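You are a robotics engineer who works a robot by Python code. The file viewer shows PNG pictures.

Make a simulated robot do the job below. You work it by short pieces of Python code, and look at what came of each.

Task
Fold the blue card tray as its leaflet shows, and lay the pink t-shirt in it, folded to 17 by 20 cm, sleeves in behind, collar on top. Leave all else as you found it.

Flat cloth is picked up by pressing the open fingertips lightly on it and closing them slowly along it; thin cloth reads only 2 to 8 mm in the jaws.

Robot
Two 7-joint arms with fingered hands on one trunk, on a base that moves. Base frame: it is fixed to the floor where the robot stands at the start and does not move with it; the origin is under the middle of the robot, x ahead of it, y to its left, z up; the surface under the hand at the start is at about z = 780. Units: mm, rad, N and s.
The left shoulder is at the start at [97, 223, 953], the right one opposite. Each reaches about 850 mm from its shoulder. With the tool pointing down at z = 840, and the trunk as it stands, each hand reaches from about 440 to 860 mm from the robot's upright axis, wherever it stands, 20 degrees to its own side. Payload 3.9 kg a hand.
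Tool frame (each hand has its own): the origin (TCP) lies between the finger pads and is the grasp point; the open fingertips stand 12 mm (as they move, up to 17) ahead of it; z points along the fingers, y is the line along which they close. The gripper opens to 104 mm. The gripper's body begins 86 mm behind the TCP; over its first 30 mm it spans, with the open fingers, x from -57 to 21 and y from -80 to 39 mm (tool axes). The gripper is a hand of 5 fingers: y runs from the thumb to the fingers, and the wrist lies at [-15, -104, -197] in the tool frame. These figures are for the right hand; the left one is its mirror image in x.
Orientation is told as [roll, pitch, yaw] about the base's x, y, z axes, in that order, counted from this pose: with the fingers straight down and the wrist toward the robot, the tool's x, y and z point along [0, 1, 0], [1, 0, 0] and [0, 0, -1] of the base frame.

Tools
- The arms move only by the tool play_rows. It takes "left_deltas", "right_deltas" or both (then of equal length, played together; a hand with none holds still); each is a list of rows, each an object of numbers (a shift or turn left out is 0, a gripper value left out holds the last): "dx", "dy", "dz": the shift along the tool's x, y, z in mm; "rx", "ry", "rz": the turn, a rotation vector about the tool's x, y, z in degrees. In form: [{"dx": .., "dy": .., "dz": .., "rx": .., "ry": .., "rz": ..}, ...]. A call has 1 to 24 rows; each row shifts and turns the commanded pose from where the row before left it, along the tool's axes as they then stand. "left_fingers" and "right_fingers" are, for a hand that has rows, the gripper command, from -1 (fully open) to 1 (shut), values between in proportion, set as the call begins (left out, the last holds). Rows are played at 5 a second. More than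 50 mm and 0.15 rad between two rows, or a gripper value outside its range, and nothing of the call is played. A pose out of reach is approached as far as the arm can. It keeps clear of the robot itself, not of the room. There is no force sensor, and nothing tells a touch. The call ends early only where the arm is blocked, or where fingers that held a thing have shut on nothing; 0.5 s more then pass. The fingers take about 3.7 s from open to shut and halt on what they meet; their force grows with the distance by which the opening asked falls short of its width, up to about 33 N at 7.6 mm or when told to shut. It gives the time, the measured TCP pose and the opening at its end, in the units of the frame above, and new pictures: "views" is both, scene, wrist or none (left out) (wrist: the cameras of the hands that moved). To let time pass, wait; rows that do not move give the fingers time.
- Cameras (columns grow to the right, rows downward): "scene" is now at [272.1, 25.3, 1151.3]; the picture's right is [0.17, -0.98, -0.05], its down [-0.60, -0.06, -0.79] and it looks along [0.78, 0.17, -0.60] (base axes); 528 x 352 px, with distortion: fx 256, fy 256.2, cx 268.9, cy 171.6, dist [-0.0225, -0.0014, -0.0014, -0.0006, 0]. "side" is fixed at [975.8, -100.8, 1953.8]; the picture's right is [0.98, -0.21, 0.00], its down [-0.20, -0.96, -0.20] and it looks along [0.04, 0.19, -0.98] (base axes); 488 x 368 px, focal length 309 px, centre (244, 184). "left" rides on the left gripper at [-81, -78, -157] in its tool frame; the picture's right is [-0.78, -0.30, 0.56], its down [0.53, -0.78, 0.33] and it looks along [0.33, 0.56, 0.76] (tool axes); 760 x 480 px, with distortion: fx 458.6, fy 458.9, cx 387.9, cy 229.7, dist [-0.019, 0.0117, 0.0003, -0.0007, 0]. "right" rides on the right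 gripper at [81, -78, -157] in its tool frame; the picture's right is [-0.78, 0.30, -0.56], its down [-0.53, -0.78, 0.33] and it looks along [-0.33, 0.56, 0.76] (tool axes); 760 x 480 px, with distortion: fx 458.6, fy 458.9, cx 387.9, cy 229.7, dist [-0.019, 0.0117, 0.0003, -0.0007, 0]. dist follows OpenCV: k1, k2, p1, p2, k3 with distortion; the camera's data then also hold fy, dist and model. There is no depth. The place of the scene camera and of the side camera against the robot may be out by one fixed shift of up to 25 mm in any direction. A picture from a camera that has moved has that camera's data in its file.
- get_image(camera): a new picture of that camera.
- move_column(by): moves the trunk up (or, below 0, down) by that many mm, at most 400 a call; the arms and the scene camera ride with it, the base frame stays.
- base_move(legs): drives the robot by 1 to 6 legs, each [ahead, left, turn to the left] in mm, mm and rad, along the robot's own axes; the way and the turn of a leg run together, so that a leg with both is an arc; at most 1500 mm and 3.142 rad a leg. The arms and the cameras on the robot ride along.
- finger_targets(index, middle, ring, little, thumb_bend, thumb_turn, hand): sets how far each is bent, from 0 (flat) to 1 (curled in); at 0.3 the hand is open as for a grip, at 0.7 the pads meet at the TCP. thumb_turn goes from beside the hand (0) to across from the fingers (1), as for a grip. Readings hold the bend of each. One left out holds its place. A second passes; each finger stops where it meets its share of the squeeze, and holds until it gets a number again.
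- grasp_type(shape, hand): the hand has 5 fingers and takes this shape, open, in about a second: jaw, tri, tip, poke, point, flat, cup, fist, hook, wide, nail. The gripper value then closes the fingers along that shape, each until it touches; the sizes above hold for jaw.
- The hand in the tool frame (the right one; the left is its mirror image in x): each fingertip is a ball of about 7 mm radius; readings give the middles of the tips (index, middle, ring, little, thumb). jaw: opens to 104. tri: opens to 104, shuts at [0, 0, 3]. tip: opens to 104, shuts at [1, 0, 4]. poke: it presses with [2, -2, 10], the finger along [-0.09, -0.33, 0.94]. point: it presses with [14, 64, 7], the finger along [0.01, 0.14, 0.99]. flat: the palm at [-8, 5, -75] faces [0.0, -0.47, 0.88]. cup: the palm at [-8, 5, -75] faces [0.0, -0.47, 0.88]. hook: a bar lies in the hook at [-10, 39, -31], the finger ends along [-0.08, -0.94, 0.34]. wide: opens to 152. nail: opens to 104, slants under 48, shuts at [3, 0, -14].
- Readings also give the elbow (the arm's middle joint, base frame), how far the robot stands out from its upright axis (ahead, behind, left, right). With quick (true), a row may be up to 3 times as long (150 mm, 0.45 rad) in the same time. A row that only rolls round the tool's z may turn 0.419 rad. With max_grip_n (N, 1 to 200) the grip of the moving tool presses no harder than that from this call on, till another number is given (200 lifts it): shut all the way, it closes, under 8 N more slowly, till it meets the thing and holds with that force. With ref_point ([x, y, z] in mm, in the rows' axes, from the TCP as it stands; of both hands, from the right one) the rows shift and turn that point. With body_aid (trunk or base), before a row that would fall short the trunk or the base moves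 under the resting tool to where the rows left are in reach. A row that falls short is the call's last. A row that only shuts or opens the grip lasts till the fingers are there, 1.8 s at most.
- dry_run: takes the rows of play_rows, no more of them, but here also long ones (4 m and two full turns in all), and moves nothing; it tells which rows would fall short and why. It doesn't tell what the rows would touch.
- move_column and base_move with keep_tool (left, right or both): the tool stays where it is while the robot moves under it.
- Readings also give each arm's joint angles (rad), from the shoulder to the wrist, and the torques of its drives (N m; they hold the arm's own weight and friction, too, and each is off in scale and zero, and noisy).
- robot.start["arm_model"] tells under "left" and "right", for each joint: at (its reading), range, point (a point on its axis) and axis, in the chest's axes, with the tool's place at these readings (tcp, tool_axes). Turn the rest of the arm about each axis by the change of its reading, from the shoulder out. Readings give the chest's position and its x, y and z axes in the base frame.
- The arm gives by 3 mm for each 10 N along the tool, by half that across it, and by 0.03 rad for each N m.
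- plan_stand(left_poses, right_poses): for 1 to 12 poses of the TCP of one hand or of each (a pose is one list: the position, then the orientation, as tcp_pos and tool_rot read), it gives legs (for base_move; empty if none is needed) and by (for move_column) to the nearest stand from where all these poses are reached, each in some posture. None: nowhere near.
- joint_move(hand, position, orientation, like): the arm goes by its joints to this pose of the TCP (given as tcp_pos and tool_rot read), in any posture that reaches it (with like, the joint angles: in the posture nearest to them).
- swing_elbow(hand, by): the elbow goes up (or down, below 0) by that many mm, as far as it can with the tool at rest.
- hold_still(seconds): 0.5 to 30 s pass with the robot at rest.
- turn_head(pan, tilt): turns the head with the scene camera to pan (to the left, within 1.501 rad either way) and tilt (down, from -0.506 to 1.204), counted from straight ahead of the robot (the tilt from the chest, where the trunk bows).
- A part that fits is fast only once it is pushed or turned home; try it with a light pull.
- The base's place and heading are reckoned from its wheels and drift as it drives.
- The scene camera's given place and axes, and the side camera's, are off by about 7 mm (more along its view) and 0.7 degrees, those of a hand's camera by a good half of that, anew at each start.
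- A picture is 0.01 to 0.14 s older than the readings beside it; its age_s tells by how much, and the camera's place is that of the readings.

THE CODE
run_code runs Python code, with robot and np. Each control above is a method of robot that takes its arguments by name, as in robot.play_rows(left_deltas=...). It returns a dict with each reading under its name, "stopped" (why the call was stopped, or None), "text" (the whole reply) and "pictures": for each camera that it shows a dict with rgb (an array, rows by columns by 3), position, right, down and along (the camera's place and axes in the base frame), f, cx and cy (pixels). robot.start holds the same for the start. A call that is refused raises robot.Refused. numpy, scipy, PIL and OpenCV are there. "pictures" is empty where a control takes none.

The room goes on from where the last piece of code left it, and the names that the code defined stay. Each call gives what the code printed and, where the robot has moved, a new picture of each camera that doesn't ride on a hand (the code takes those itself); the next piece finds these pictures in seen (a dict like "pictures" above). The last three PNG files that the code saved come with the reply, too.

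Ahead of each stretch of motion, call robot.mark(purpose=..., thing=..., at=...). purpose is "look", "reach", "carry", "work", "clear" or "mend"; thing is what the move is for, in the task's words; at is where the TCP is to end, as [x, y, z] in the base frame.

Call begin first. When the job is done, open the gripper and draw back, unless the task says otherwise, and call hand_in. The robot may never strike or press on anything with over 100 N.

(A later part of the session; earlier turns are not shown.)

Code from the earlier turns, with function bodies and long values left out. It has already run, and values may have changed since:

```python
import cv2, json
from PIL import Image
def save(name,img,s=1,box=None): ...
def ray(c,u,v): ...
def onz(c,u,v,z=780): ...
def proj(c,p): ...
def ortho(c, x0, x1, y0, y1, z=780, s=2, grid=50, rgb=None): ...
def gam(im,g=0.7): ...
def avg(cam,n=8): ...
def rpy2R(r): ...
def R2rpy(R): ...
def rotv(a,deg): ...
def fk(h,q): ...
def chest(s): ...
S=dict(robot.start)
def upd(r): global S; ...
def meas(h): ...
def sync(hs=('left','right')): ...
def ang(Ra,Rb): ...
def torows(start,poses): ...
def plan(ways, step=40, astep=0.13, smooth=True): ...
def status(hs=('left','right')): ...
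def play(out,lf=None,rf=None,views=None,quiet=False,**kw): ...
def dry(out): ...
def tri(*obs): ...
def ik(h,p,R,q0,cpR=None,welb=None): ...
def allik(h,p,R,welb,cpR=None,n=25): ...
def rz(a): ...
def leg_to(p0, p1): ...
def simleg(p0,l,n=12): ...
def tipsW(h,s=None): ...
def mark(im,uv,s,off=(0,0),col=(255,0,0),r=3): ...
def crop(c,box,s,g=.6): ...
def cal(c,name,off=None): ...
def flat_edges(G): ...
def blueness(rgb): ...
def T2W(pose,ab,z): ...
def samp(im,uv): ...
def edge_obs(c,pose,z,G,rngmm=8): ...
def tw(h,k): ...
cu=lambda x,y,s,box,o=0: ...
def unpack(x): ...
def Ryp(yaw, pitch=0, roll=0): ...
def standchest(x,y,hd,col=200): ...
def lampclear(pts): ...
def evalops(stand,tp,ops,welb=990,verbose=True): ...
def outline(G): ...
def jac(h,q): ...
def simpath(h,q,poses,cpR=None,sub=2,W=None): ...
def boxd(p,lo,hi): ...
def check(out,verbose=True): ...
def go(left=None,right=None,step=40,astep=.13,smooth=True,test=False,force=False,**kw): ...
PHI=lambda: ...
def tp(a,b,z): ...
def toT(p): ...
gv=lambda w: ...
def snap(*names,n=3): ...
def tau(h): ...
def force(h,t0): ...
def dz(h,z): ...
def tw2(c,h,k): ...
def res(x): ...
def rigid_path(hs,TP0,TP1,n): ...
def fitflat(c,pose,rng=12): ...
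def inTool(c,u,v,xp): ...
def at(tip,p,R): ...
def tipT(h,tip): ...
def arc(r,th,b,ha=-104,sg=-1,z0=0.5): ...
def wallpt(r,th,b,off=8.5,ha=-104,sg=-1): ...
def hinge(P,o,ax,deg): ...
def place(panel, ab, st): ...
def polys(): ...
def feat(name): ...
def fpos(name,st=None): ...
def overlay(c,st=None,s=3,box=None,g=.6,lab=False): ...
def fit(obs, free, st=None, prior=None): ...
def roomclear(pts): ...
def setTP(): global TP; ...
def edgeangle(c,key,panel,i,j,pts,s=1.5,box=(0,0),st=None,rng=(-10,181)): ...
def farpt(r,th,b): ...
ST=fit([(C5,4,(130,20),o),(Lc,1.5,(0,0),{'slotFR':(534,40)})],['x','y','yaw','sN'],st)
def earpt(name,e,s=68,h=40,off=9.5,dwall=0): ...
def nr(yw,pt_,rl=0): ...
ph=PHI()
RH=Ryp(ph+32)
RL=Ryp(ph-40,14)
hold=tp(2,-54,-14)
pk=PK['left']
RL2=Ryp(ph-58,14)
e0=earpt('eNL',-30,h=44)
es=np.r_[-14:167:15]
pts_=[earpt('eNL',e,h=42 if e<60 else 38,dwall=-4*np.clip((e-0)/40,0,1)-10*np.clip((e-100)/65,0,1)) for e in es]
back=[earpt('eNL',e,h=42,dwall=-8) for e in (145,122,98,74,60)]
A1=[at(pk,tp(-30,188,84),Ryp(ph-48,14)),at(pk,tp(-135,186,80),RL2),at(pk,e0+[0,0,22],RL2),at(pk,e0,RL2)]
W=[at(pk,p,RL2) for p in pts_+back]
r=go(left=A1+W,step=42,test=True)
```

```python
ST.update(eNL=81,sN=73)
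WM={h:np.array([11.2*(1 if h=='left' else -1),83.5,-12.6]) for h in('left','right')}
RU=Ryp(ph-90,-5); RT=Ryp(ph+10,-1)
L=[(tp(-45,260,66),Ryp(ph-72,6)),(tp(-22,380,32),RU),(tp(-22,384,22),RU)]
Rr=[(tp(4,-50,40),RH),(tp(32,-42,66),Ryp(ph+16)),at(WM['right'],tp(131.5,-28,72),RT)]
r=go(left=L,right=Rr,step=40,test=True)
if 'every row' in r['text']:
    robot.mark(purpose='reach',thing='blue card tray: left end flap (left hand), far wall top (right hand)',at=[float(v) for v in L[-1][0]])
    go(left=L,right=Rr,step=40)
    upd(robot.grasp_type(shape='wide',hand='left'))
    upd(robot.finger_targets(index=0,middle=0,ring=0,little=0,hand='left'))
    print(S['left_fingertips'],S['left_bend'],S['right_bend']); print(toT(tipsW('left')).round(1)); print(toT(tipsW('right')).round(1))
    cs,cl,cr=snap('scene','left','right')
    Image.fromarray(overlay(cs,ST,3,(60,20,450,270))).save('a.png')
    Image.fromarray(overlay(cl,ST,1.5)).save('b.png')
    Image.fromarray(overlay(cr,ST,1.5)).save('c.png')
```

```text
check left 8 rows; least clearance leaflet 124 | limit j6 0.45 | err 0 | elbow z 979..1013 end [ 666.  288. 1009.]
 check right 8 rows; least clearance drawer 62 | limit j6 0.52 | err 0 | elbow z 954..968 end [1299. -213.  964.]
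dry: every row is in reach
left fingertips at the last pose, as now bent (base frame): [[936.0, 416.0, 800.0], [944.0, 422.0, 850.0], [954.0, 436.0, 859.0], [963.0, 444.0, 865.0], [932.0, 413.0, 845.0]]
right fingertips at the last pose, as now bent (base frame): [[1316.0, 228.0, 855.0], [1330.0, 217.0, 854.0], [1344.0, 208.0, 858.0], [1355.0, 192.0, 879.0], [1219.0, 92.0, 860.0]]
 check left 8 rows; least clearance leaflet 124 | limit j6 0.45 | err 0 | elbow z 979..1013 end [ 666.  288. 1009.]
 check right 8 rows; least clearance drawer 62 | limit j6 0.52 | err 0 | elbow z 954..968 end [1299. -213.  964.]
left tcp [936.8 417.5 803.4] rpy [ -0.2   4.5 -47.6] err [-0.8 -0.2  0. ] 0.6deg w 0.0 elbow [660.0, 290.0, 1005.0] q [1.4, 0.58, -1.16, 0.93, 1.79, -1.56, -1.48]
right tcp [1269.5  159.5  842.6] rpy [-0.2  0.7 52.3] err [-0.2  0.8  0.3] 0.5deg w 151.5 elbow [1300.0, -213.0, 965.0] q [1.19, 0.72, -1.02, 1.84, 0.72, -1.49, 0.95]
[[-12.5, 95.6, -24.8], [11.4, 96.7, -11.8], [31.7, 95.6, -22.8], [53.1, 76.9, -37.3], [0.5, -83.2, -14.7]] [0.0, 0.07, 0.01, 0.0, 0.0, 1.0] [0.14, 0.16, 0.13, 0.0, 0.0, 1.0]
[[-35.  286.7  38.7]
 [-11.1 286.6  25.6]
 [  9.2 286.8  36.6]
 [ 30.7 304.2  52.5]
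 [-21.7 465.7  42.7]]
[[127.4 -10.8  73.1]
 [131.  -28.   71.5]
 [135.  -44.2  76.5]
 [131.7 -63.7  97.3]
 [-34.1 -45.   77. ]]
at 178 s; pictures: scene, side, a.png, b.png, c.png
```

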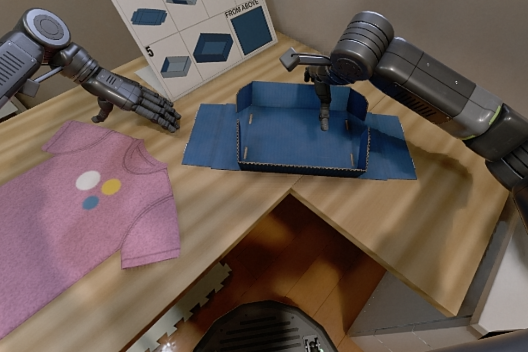

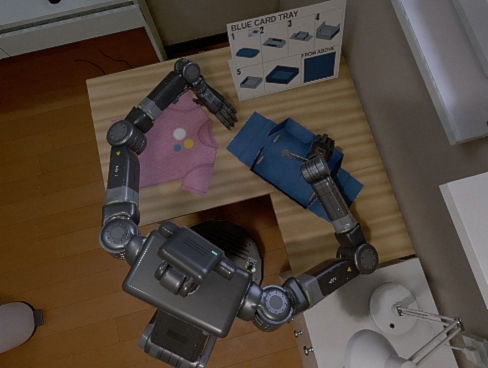

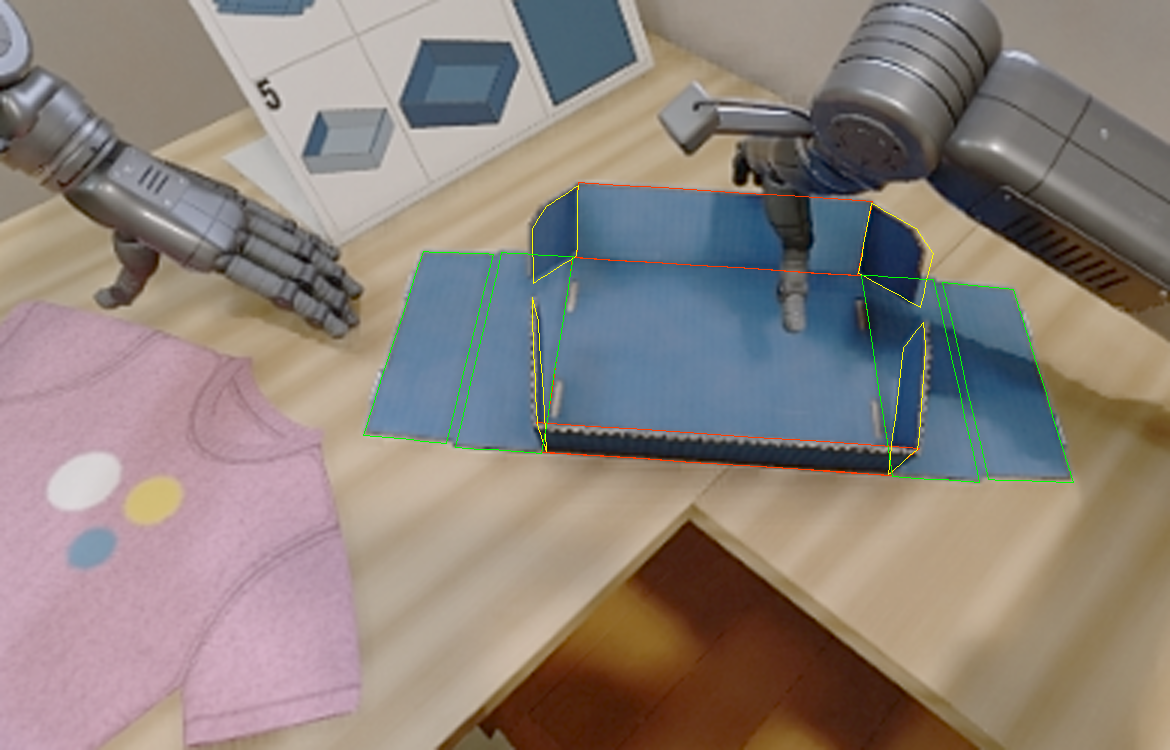

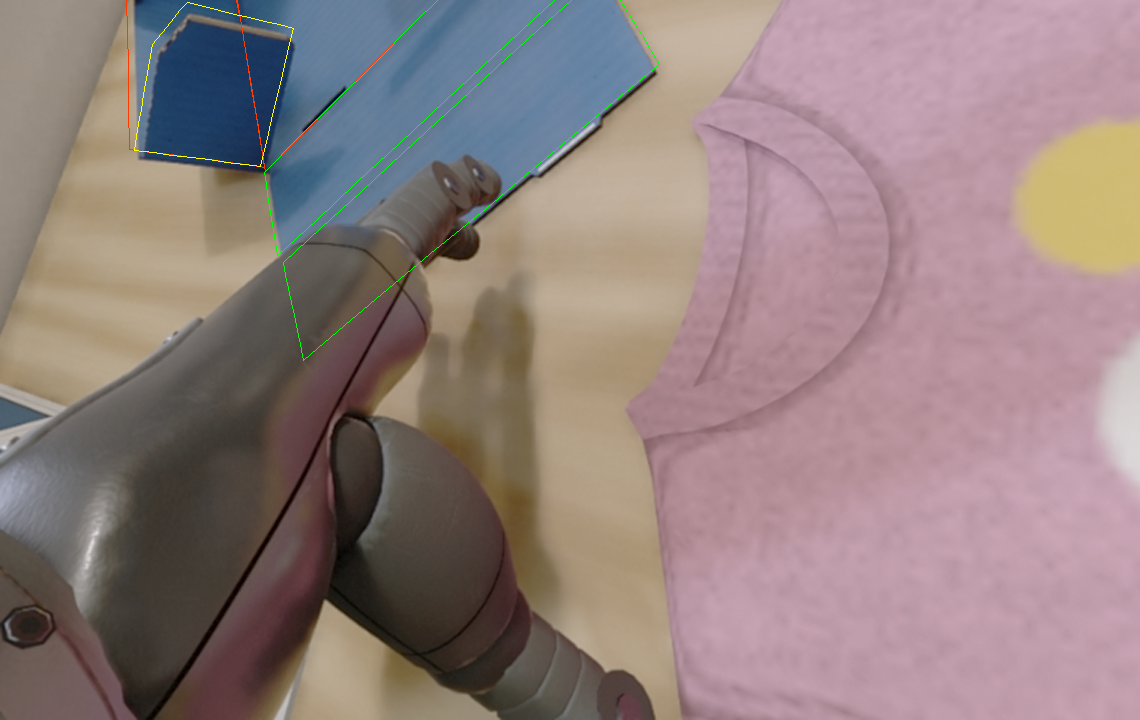

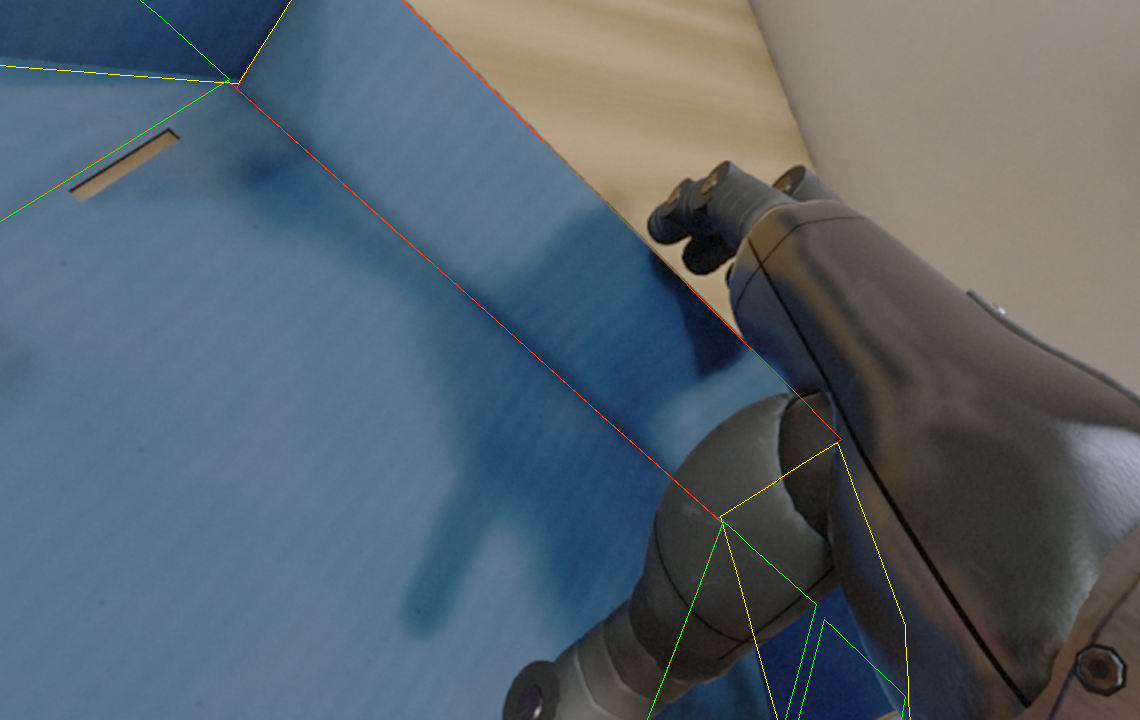

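```python
r=robot.get_image(camera='left'); print([k for k in r]); print(r['text'][:1500])
save('a.png',gam(cs['rgb']),8,(80,60,200,150))
```

```text
['stopped', 'text', 'taken', 'pictures']
taken
at 178 s; pictures: a.png
```

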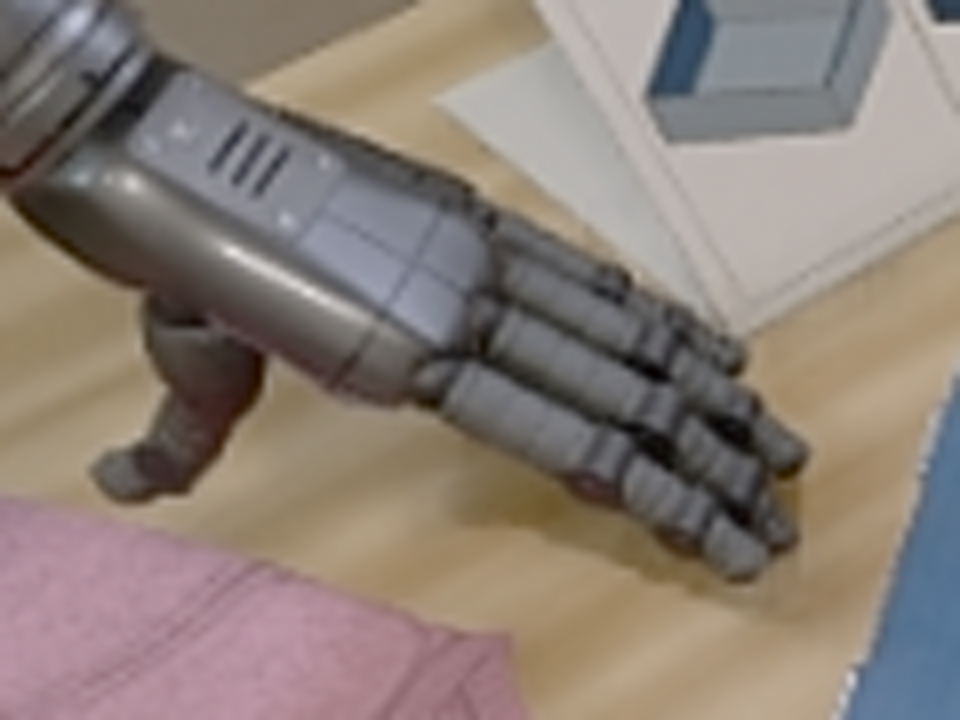

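```python
robot.mark(purpose='work',thing='blue card tray: tip it to lift the left end flap off the desk',at=[float(v) for v in at(WM['right'],tp(149.5,-28,53),RT)[0]])
def edgeF(th): return tp(105+63*np.cos(np.radians(th)),-28,1.5+63*np.sin(np.radians(th))+7)
Rr=[at(WM['right'],edgeF(62.5)+[0,0,2],RT)]+[at(WM['right'],edgeF(t),RT) for t in (59,54.5,50,45.5)]
L=[(tp(-34,382,18),RU),(tp(-46,379,13),RU),(tp(-52,377,9),RU),(tp(-54,376,7),RU),(tp(-54,375,6),RU)]
go(left=L,right=Rr,step=20)
print(S['left_fingertips'],S['left_bend']); print(toT(tipsW('left')).round(1)); print(toT(tipsW('right')).round(1))
cs,cl,cr=snap('scene','left','right')
Image.fromarray(overlay(cs,ST,3,(60,20,450,270))).save('a.png')
Image.fromarray(overlay(cl,ST,1.5)).save('b.png')
Image.fromarray(overlay(cr,ST,1.5)).save('c.png')
```

```text
check left 5 rows; least clearance desk 133 | limit j6 0.47 | err 0 | elbow z 992..1001 end [626. 286. 992.]
 check right 5 rows; least clearance drawer 86 | limit j6 0.53 | err 0 | elbow z 958..962 end [1298. -208.  958.]
left tcp [919.8 389.5 787.3] rpy [ -0.2   4.5 -47.5] err [-0.3  0.1 -0.1] 0.5deg w 165.0 elbow [624.0, 287.0, 990.0] q [1.32, 0.68, -1.15, 1.14, 1.79, -1.5, -1.4]
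right tcp [1282.9  169.7  824.1] rpy [-0.2  0.9 52.3] err [ 0.2 -1.   0.4] 0.4deg w 151.5 elbow [1297.0, -210.0, 959.0] q [1.17, 0.7, -1.02, 1.76, 0.7, -1.43, 0.92]
[[-12.5, 95.6, -24.8], [11.2, 105.7, -19.6], [32.2, 97.0, -24.6], [53.7, 75.8, -36.6], [0.5, -83.2, -14.7]] [0.0, 0.0, 0.01, 0.0, 0.0, 1.0]
[[-66.8 278.   23.1]
 [-43.1 268.3  17.1]
 [-22.1 276.6  22.7]
 [ -0.5 296.7  36.2]
 [-53.5 457.   27.1]]
[[145.  -11.9  55.1]
 [148.6 -29.1  53.5]
 [152.6 -45.3  58.5]
 [149.3 -64.8  79.3]
 [-16.5 -46.1  59. ]]
at 180 s; pictures: scene, side, a.png, b.png, c.png
```

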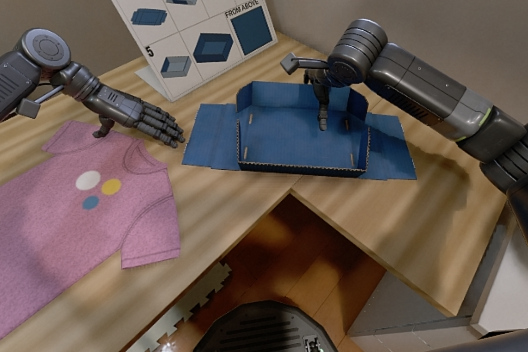

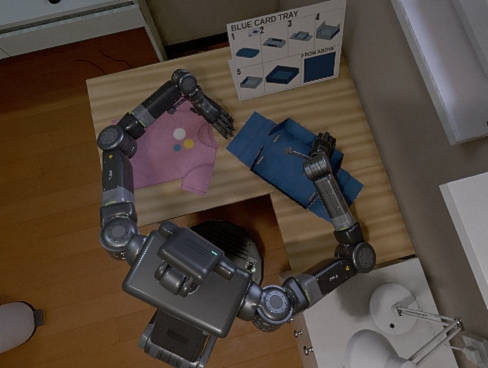

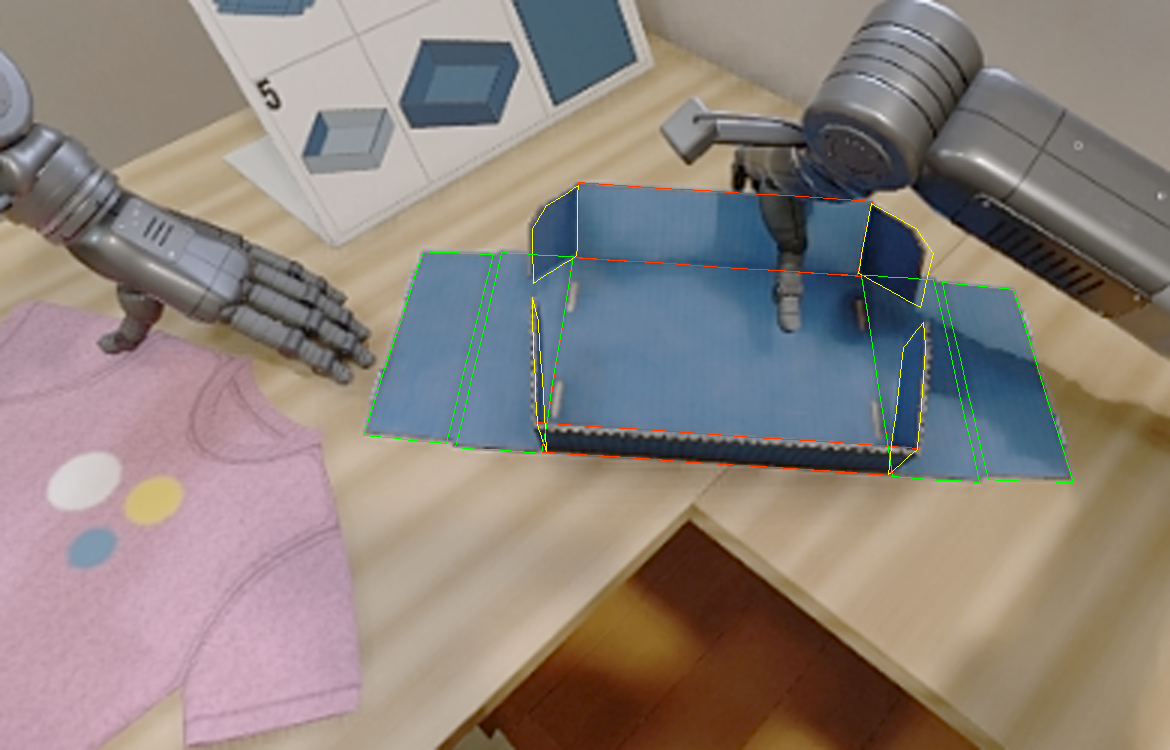

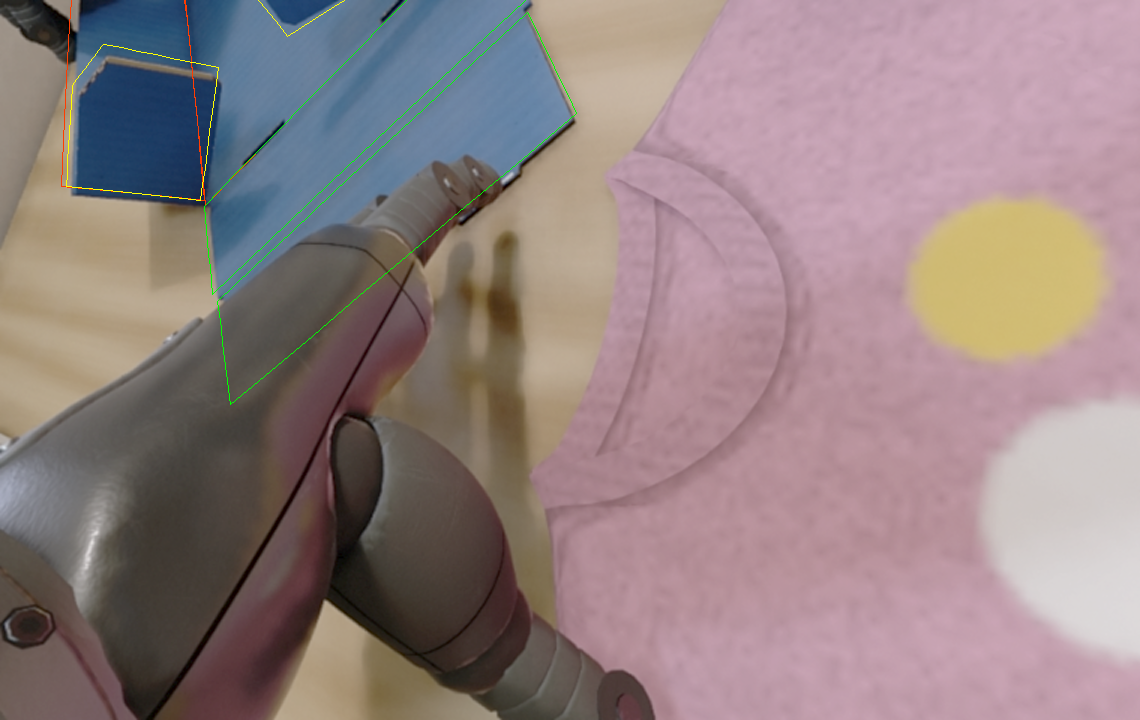

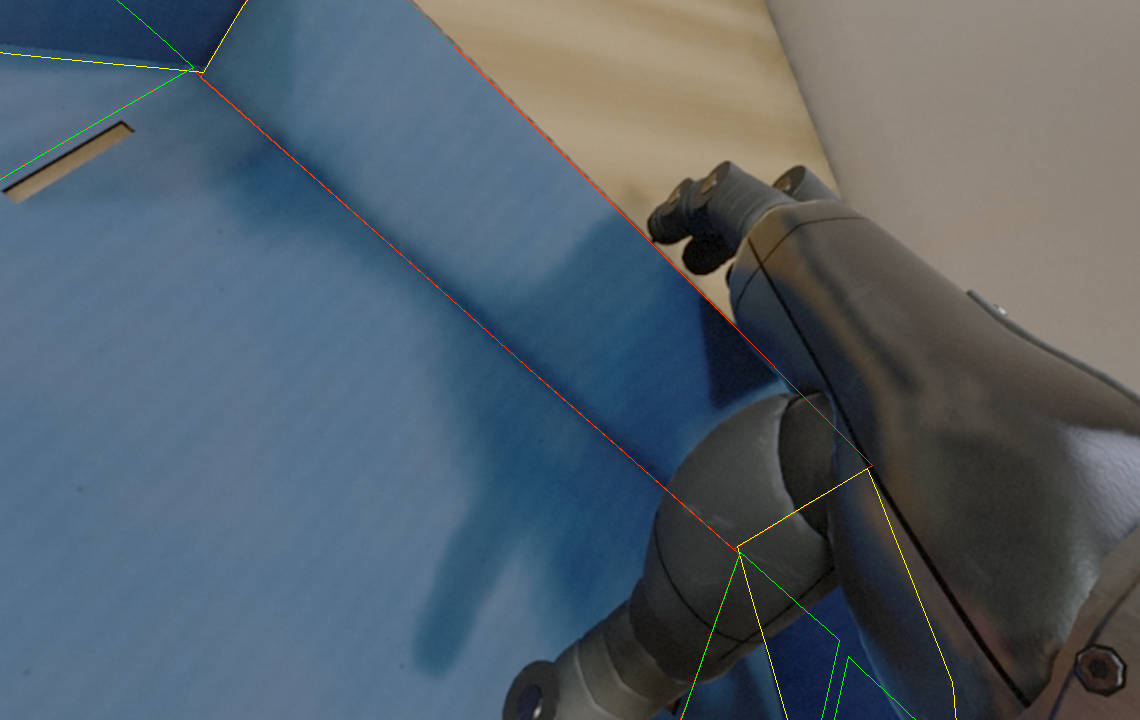

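```python
def ovtips(im,c,s,box=(0,0),hs=('left','right'),col=(255,0,255)):
    for h in hs:
        T=tipsW(h); uv,z=proj(c,T)
        for (u,v),zz in zip(uv,z):
            if zz>20 and abs(u)<3000 and abs(v)<3000: cv2.circle(im,(int(round((u-box[0]+.5)*s)),int(round((v-box[1]+.5)*s))),int(round(7*c['f']/zz*s)),col,1)
    return im
def ov(c,s,box=None,st=None,g=.6):
    box=box or (0,0,c['rgb'].shape[1],c['rgb'].shape[0]); return ovtips(overlay(c,st or ST,s,box,g),c,s,box[:2])
def sv(n,im): Image.fromarray(im).save(n)
sv('a.png',ov(cl,6,(0,0,170,150)))
sv('b.png',ov(cr,5,(380,80,560,240),g=.45))
sv('c.png',ov(cs,10,(230,55,370,125)))
```

```text
at 180 s; pictures: a.png, b.png, c.png
```

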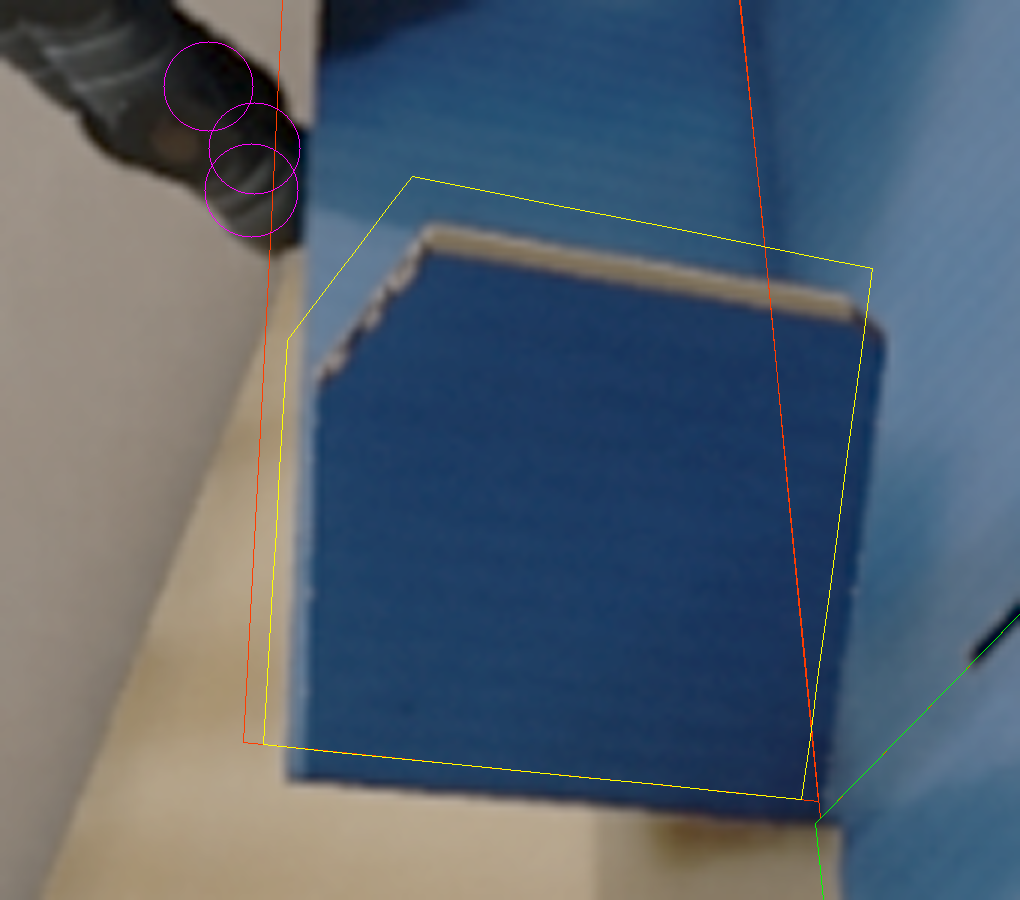

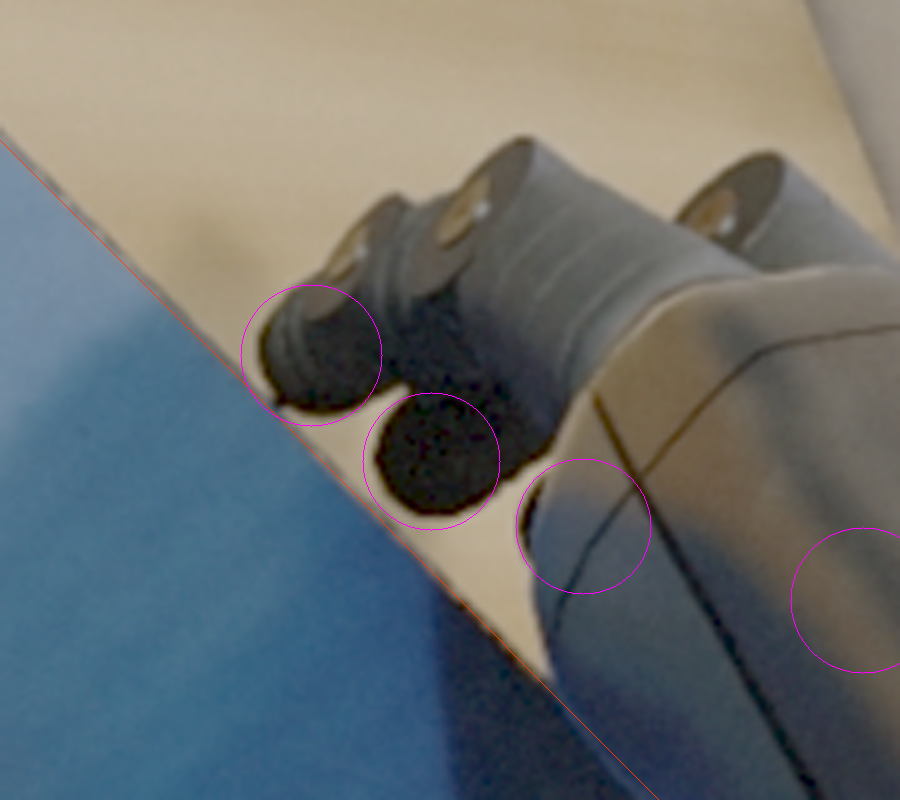

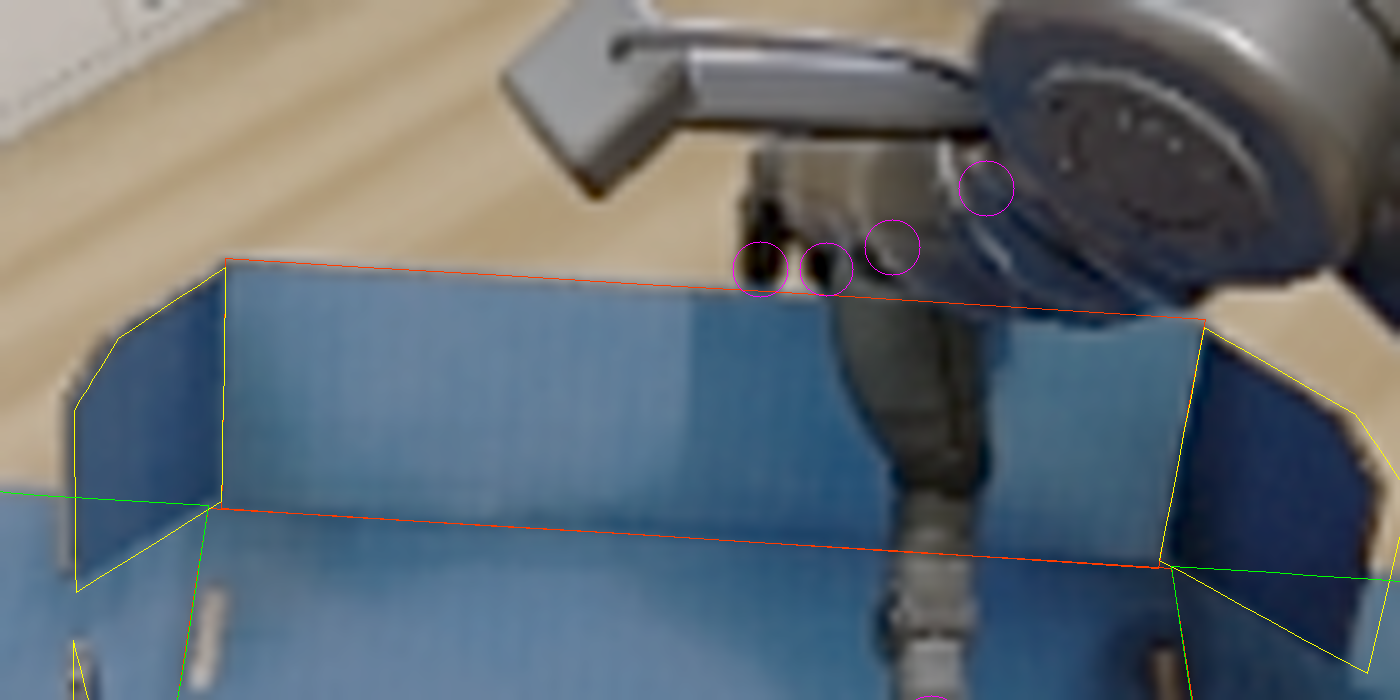

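```python
ST.update(sF=58.5)
def edgeF(th,da=-3.5,dz=4): return tp(104+62*np.cos(np.radians(th))+da,-28,1+62*np.sin(np.radians(th))+dz)
Rr=[at(WM['right'],tp(143,-28,66),RT),at(WM['right'],tp(131.5,-28,65),RT),at(WM['right'],edgeF(58.5,-4,4),RT)]+[at(WM['right'],edgeF(t,-3.5+k*.2,3.6),RT) for k,t in enumerate((55,51.5,48,44.5,41))]
L=[(tp(-54,375.5,3),RU),(tp(-54,376,0),RU),(tp(-54,376,-2),RU)]+[(None,None)]*5
robot.mark(purpose='work',thing='blue card tray: tip it to lift the left end flap off the desk',at=[float(v) for v in Rr[-1][0]])
go(left=L,right=Rr,step=20)
print(toT(tipsW('left')).round(1)); print(toT(tipsW('right')).round(1))
cs,cl,cr=snap('scene','left','right')
sv('a.png',ov(cs,3,(60,20,450,270))); sv('b.png',ov(cl,1.5)); sv('c.png',ov(cr,1.5))
```

```text
check left 8 rows; least clearance desk 128 | limit j6 0.51 | err 0 | elbow z 987..989 end [627. 285. 987.]
 check right 8 rows; least clearance drawer 82 | limit j6 0.53 | err 0 | elbow z 954..962 end [1296. -209.  954.]
left tcp [919.2 389.9 779.4] rpy [ -0.2   4.5 -47.5] err [-0.2 -0.3  0. ] 0.5deg w 165.0 elbow [624.0, 286.0, 987.0] q [1.31, 0.68, -1.15, 1.14, 1.78, -1.49, -1.41]
right tcp [1282.7  169.6  816.6] rpy [-0.2  0.6 52.2] err [ 0.8 -0.3  1.1] 0.6deg w 151.5 elbow [1295.0, -211.0, 954.0] q [1.15, 0.7, -1.02, 1.76, 0.68, -1.42, 0.92]
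[[-66.9 278.7  15.2]
 [-43.3 269.    9.2]
 [-22.2 277.3  14.8]
 [ -0.7 297.4  28.3]
 [-53.6 457.7  19.2]]
[[144.7 -12.   48.2]
 [148.6 -28.9  49.9]
 [152.2 -45.4  51.4]
 [148.8 -65.   72.3]
 [-16.9 -45.9  51. ]]
at 183 s; pictures: scene, side, a.png, b.png, c.png
```

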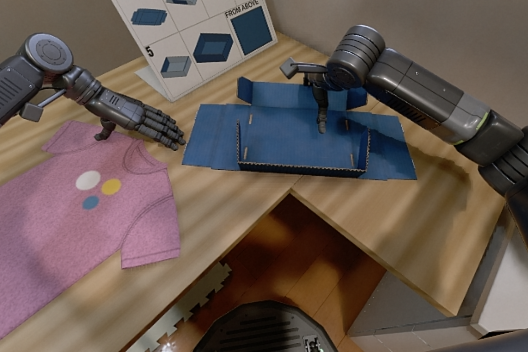

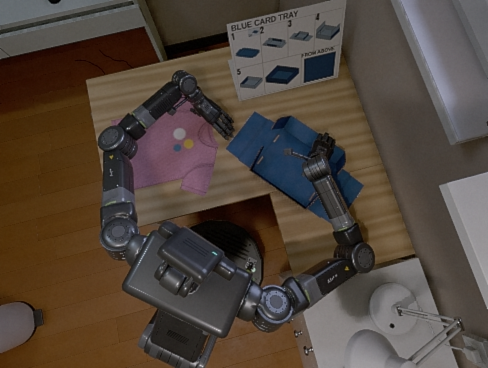

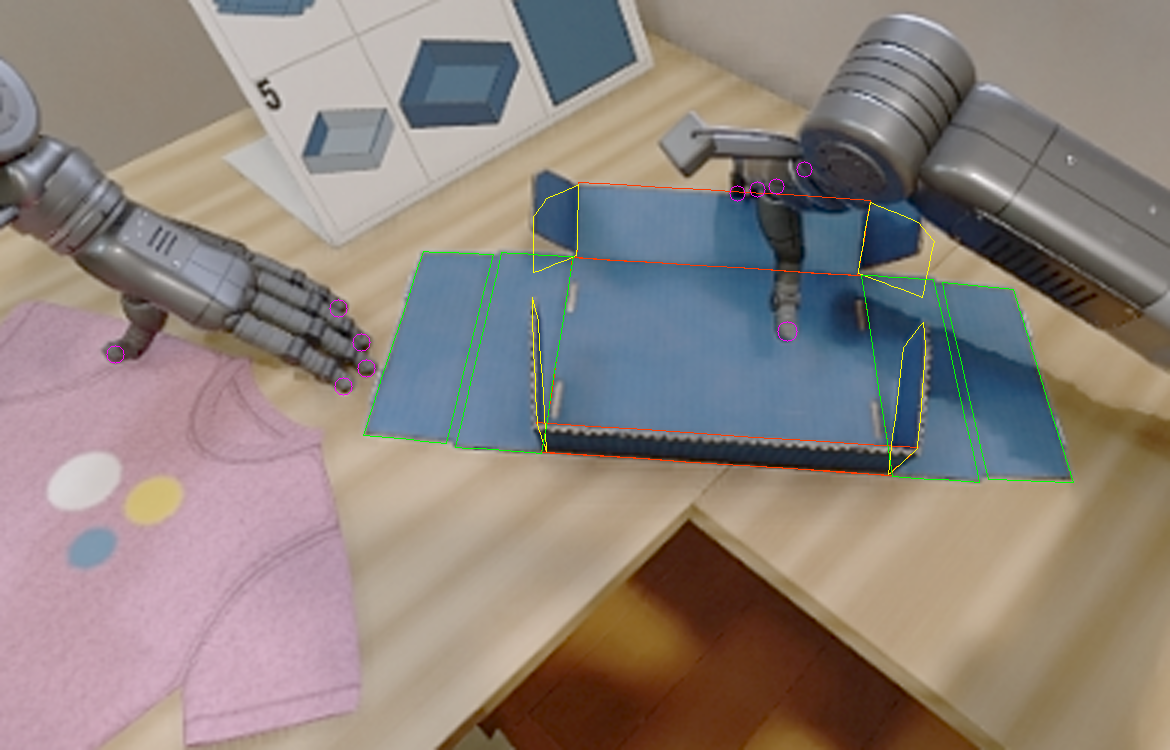

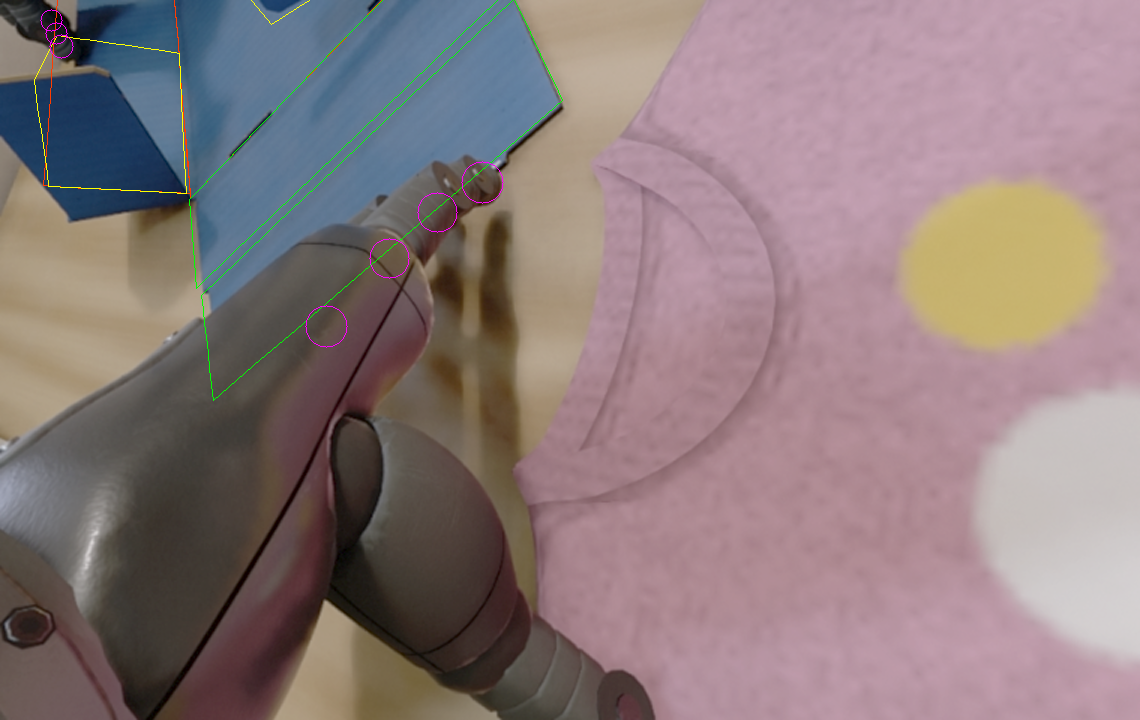

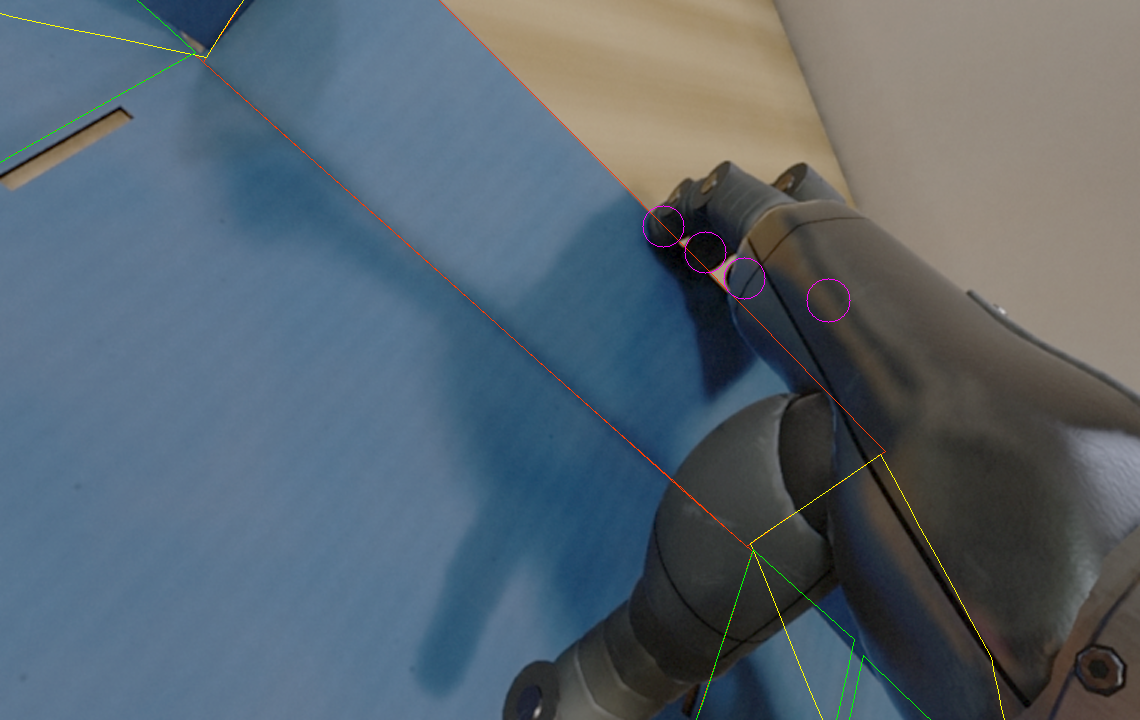

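```python
gw=lambda w: float(np.clip(1-w/76,-1,1))
RP=Ryp(ph+0,-15)
Rr=[at(WM['right'],tp(138,-28,66),RT),(tp(70,-30,78),Ryp(ph+7,-5)),(tp(122,-2,88),RP)]
L=[(tp(-40,380,0),RU),(tp(-10,383,0),RU),(tp(8,384,-2),RU)]
r=go(left=L,right=Rr,step=[12,25,25],test=True)
if 'every row' in r['text']:
    robot.mark(purpose='reach',thing='blue card tray: far wall, to lift the tray',at=[float(v) for v in Rr[-1][0]])
    go(left=L,right=Rr,step=[12,25,25],rf=gw(84))
    print(toT(tipsW('left')).round(1)); print(toT(tipsW('right')).round(1))
    cs,cl,cr=snap('scene','left','right')
    sv('a.png',ov(cs,3,(60,20,450,270))); sv('b.png',ov(cl,1.5)); sv('c.png',ov(cr,1.5))
```

```text
check left 7 rows; least clearance leaflet 92 | limit j6 0.44 | err 0 | elbow z 989..1007 end [ 718.  280. 1007.]
 check right 7 rows; least clearance drawer 82 | limit j6 0.40 | err 0 | elbow z 956..1006 end [1267. -105. 1006.]
dry: every row is in reach
left fingertips at the last pose, as now bent (base frame): [[1017.0, 357.0, 796.0], [1040.0, 366.0, 790.0], [1050.0, 386.0, 795.0], [1052.0, 415.0, 810.0], [904.0, 497.0, 801.0]]
right fingertips at the last pose, as now bent (base frame): [[1364.0, 291.0, 862.0], [1376.0, 279.0, 862.0], [1388.0, 267.0, 865.0], [1399.0, 254.0, 887.0], [1249.0, 179.0, 906.0]]
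 check left 7 rows; least clearance leaflet 92 | limit j6 0.44 | err 0 | elbow z 989..1007 end [ 718.  280. 1007.]
 check right 7 rows; least clearance drawer 82 | limit j6 0.40 | err 0 | elbow z 956..1006 end [1267. -105. 1006.]
left tcp [959.1 438.5 779. ] rpy [  0.    4.9 -47.5] err [-0.5  0.5 -0.4] 0.1deg w 165.0 elbow [712.0, 282.0, 1005.0] q [1.42, 0.42, -1.15, 0.63, 1.74, -1.57, -1.64]
right tcp [1305.2  229.5  869.4] rpy [ 0.  15.1 42. ] err [ 0.3 -1.6  0. ] 0.6deg w 94.2 elbow [1268.0, -109.0, 1006.0] q [1.41, 0.41, -1.0, 1.2, 0.86, -1.62, 0.82]
[[ -4.8 287.4  14.1]
 [ 18.9 277.7   8. ]
 [ 39.9 285.9  13.8]
 [ 61.5 305.9  27.6]
 [  8.6 466.3  19.4]]
[[167.6   1.8  72.1]
 [189.2 -15.3  72.7]
 [184.2 -30.9  72.8]
 [170.7 -45.6  89.7]
 [ 71.7  -3.   99. ]]
at 185 s; pictures: scene, side, a.png, b.png, c.png
```

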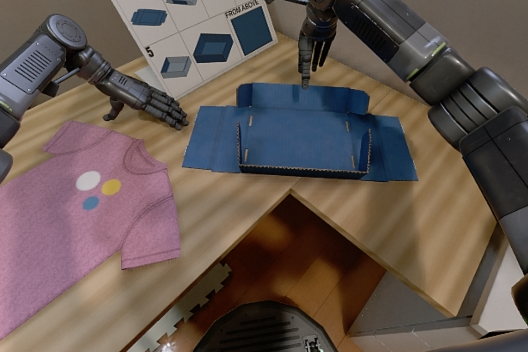

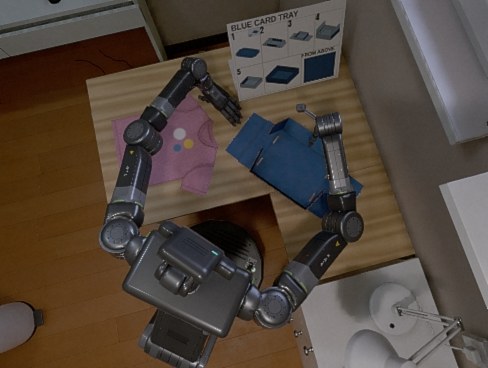

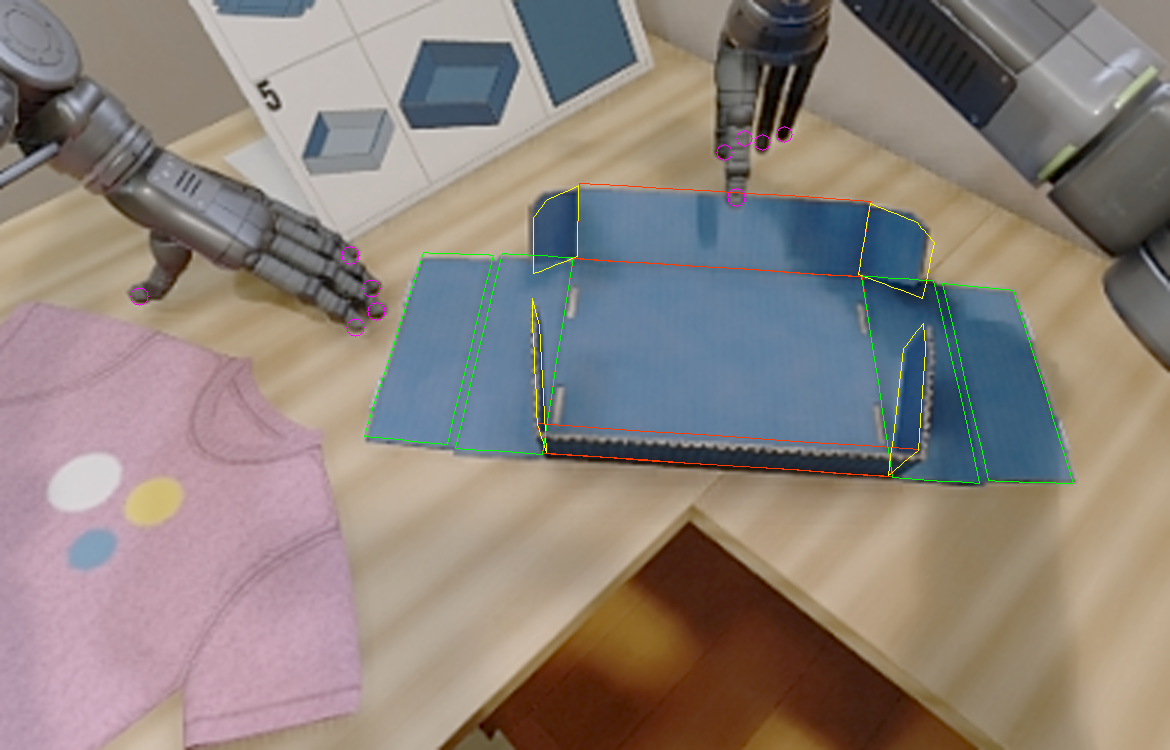

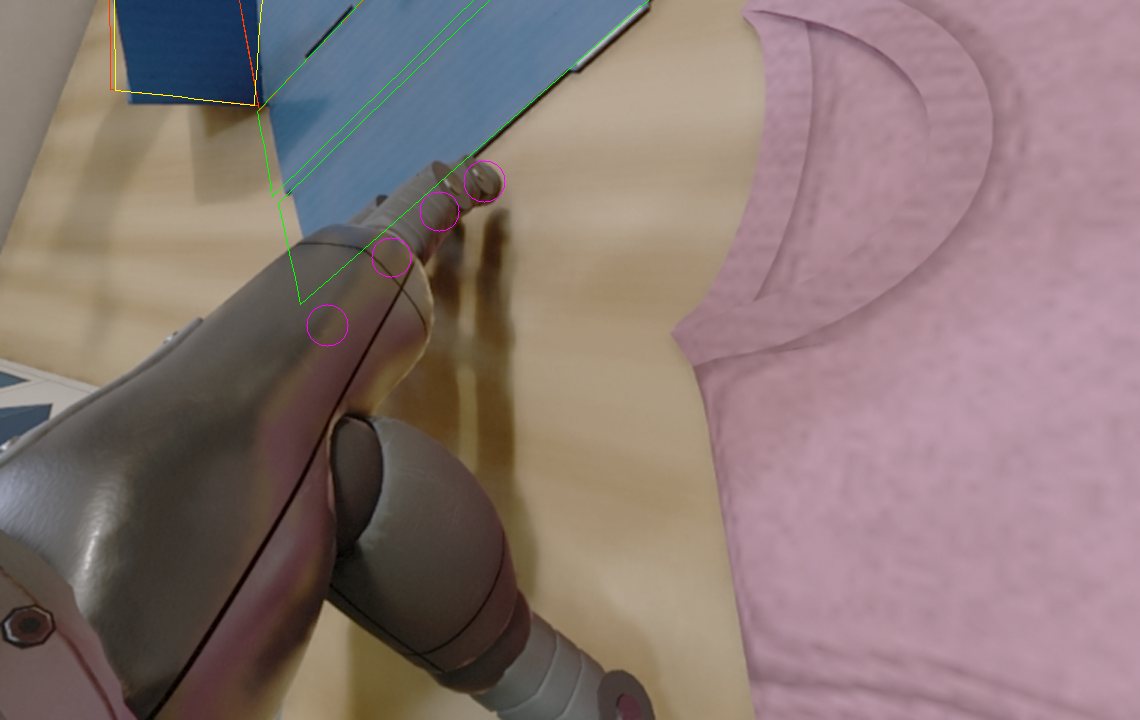

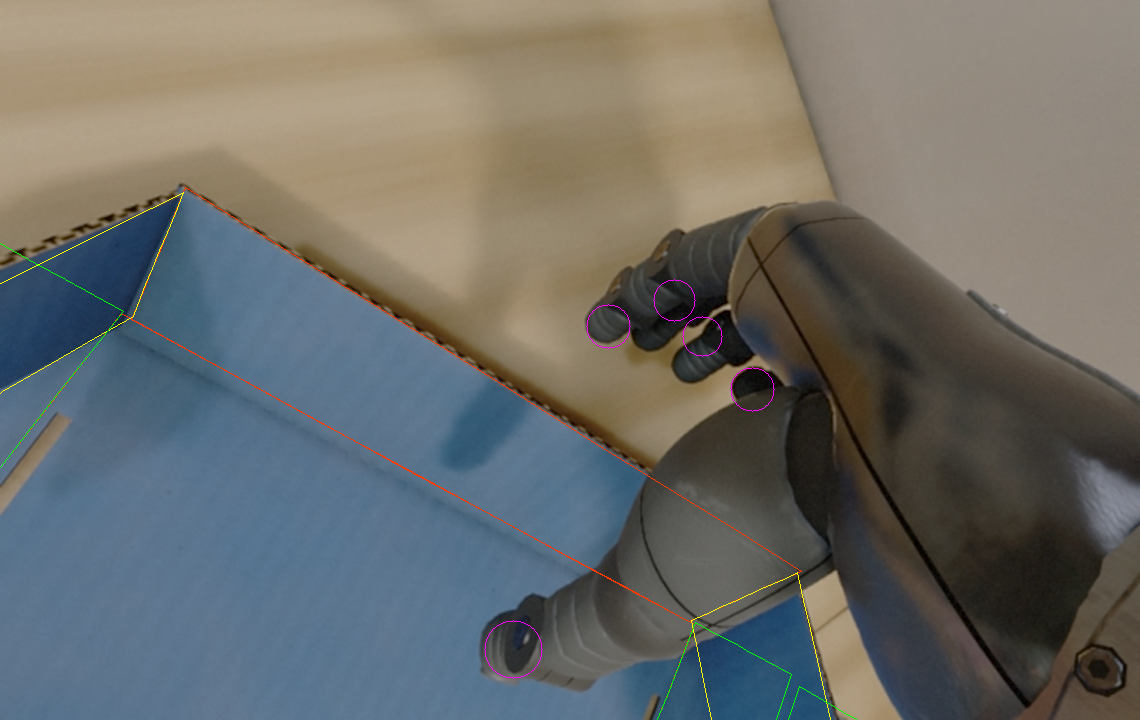

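```python
st=fit([(cs,3,np.array([60,20]),{'slotFL':(572,303),'slotNL':(560,405),'slotFR':(862,318),'slotNR':(878,423),'iL2':(365,440),'iL1':(421,255),'iR1':(1016,292),'iR2':(1075,484)}),
 (cr,1.5,np.array([0,0]),{'sF1':(182,186),'b0':(118,326)}),(cl,1.5,np.array([0,0]),{'sF1':(128,103),'b0':(268,107)})],['x','y','yaw','sF'])
sv('a.png',ov(cs,4,(150,50,450,210),st)); sv('b.png',ov(cr,1.5,None,st)); sv('c.png',ov(cl,1.5,None,st))
```

```text
{'x': 1211.2, 'y': 147.1, 'yaw': 43.4, 'sF': 50.2} rms px 2.04
at 185 s; pictures: a.png, b.png, c.png
```

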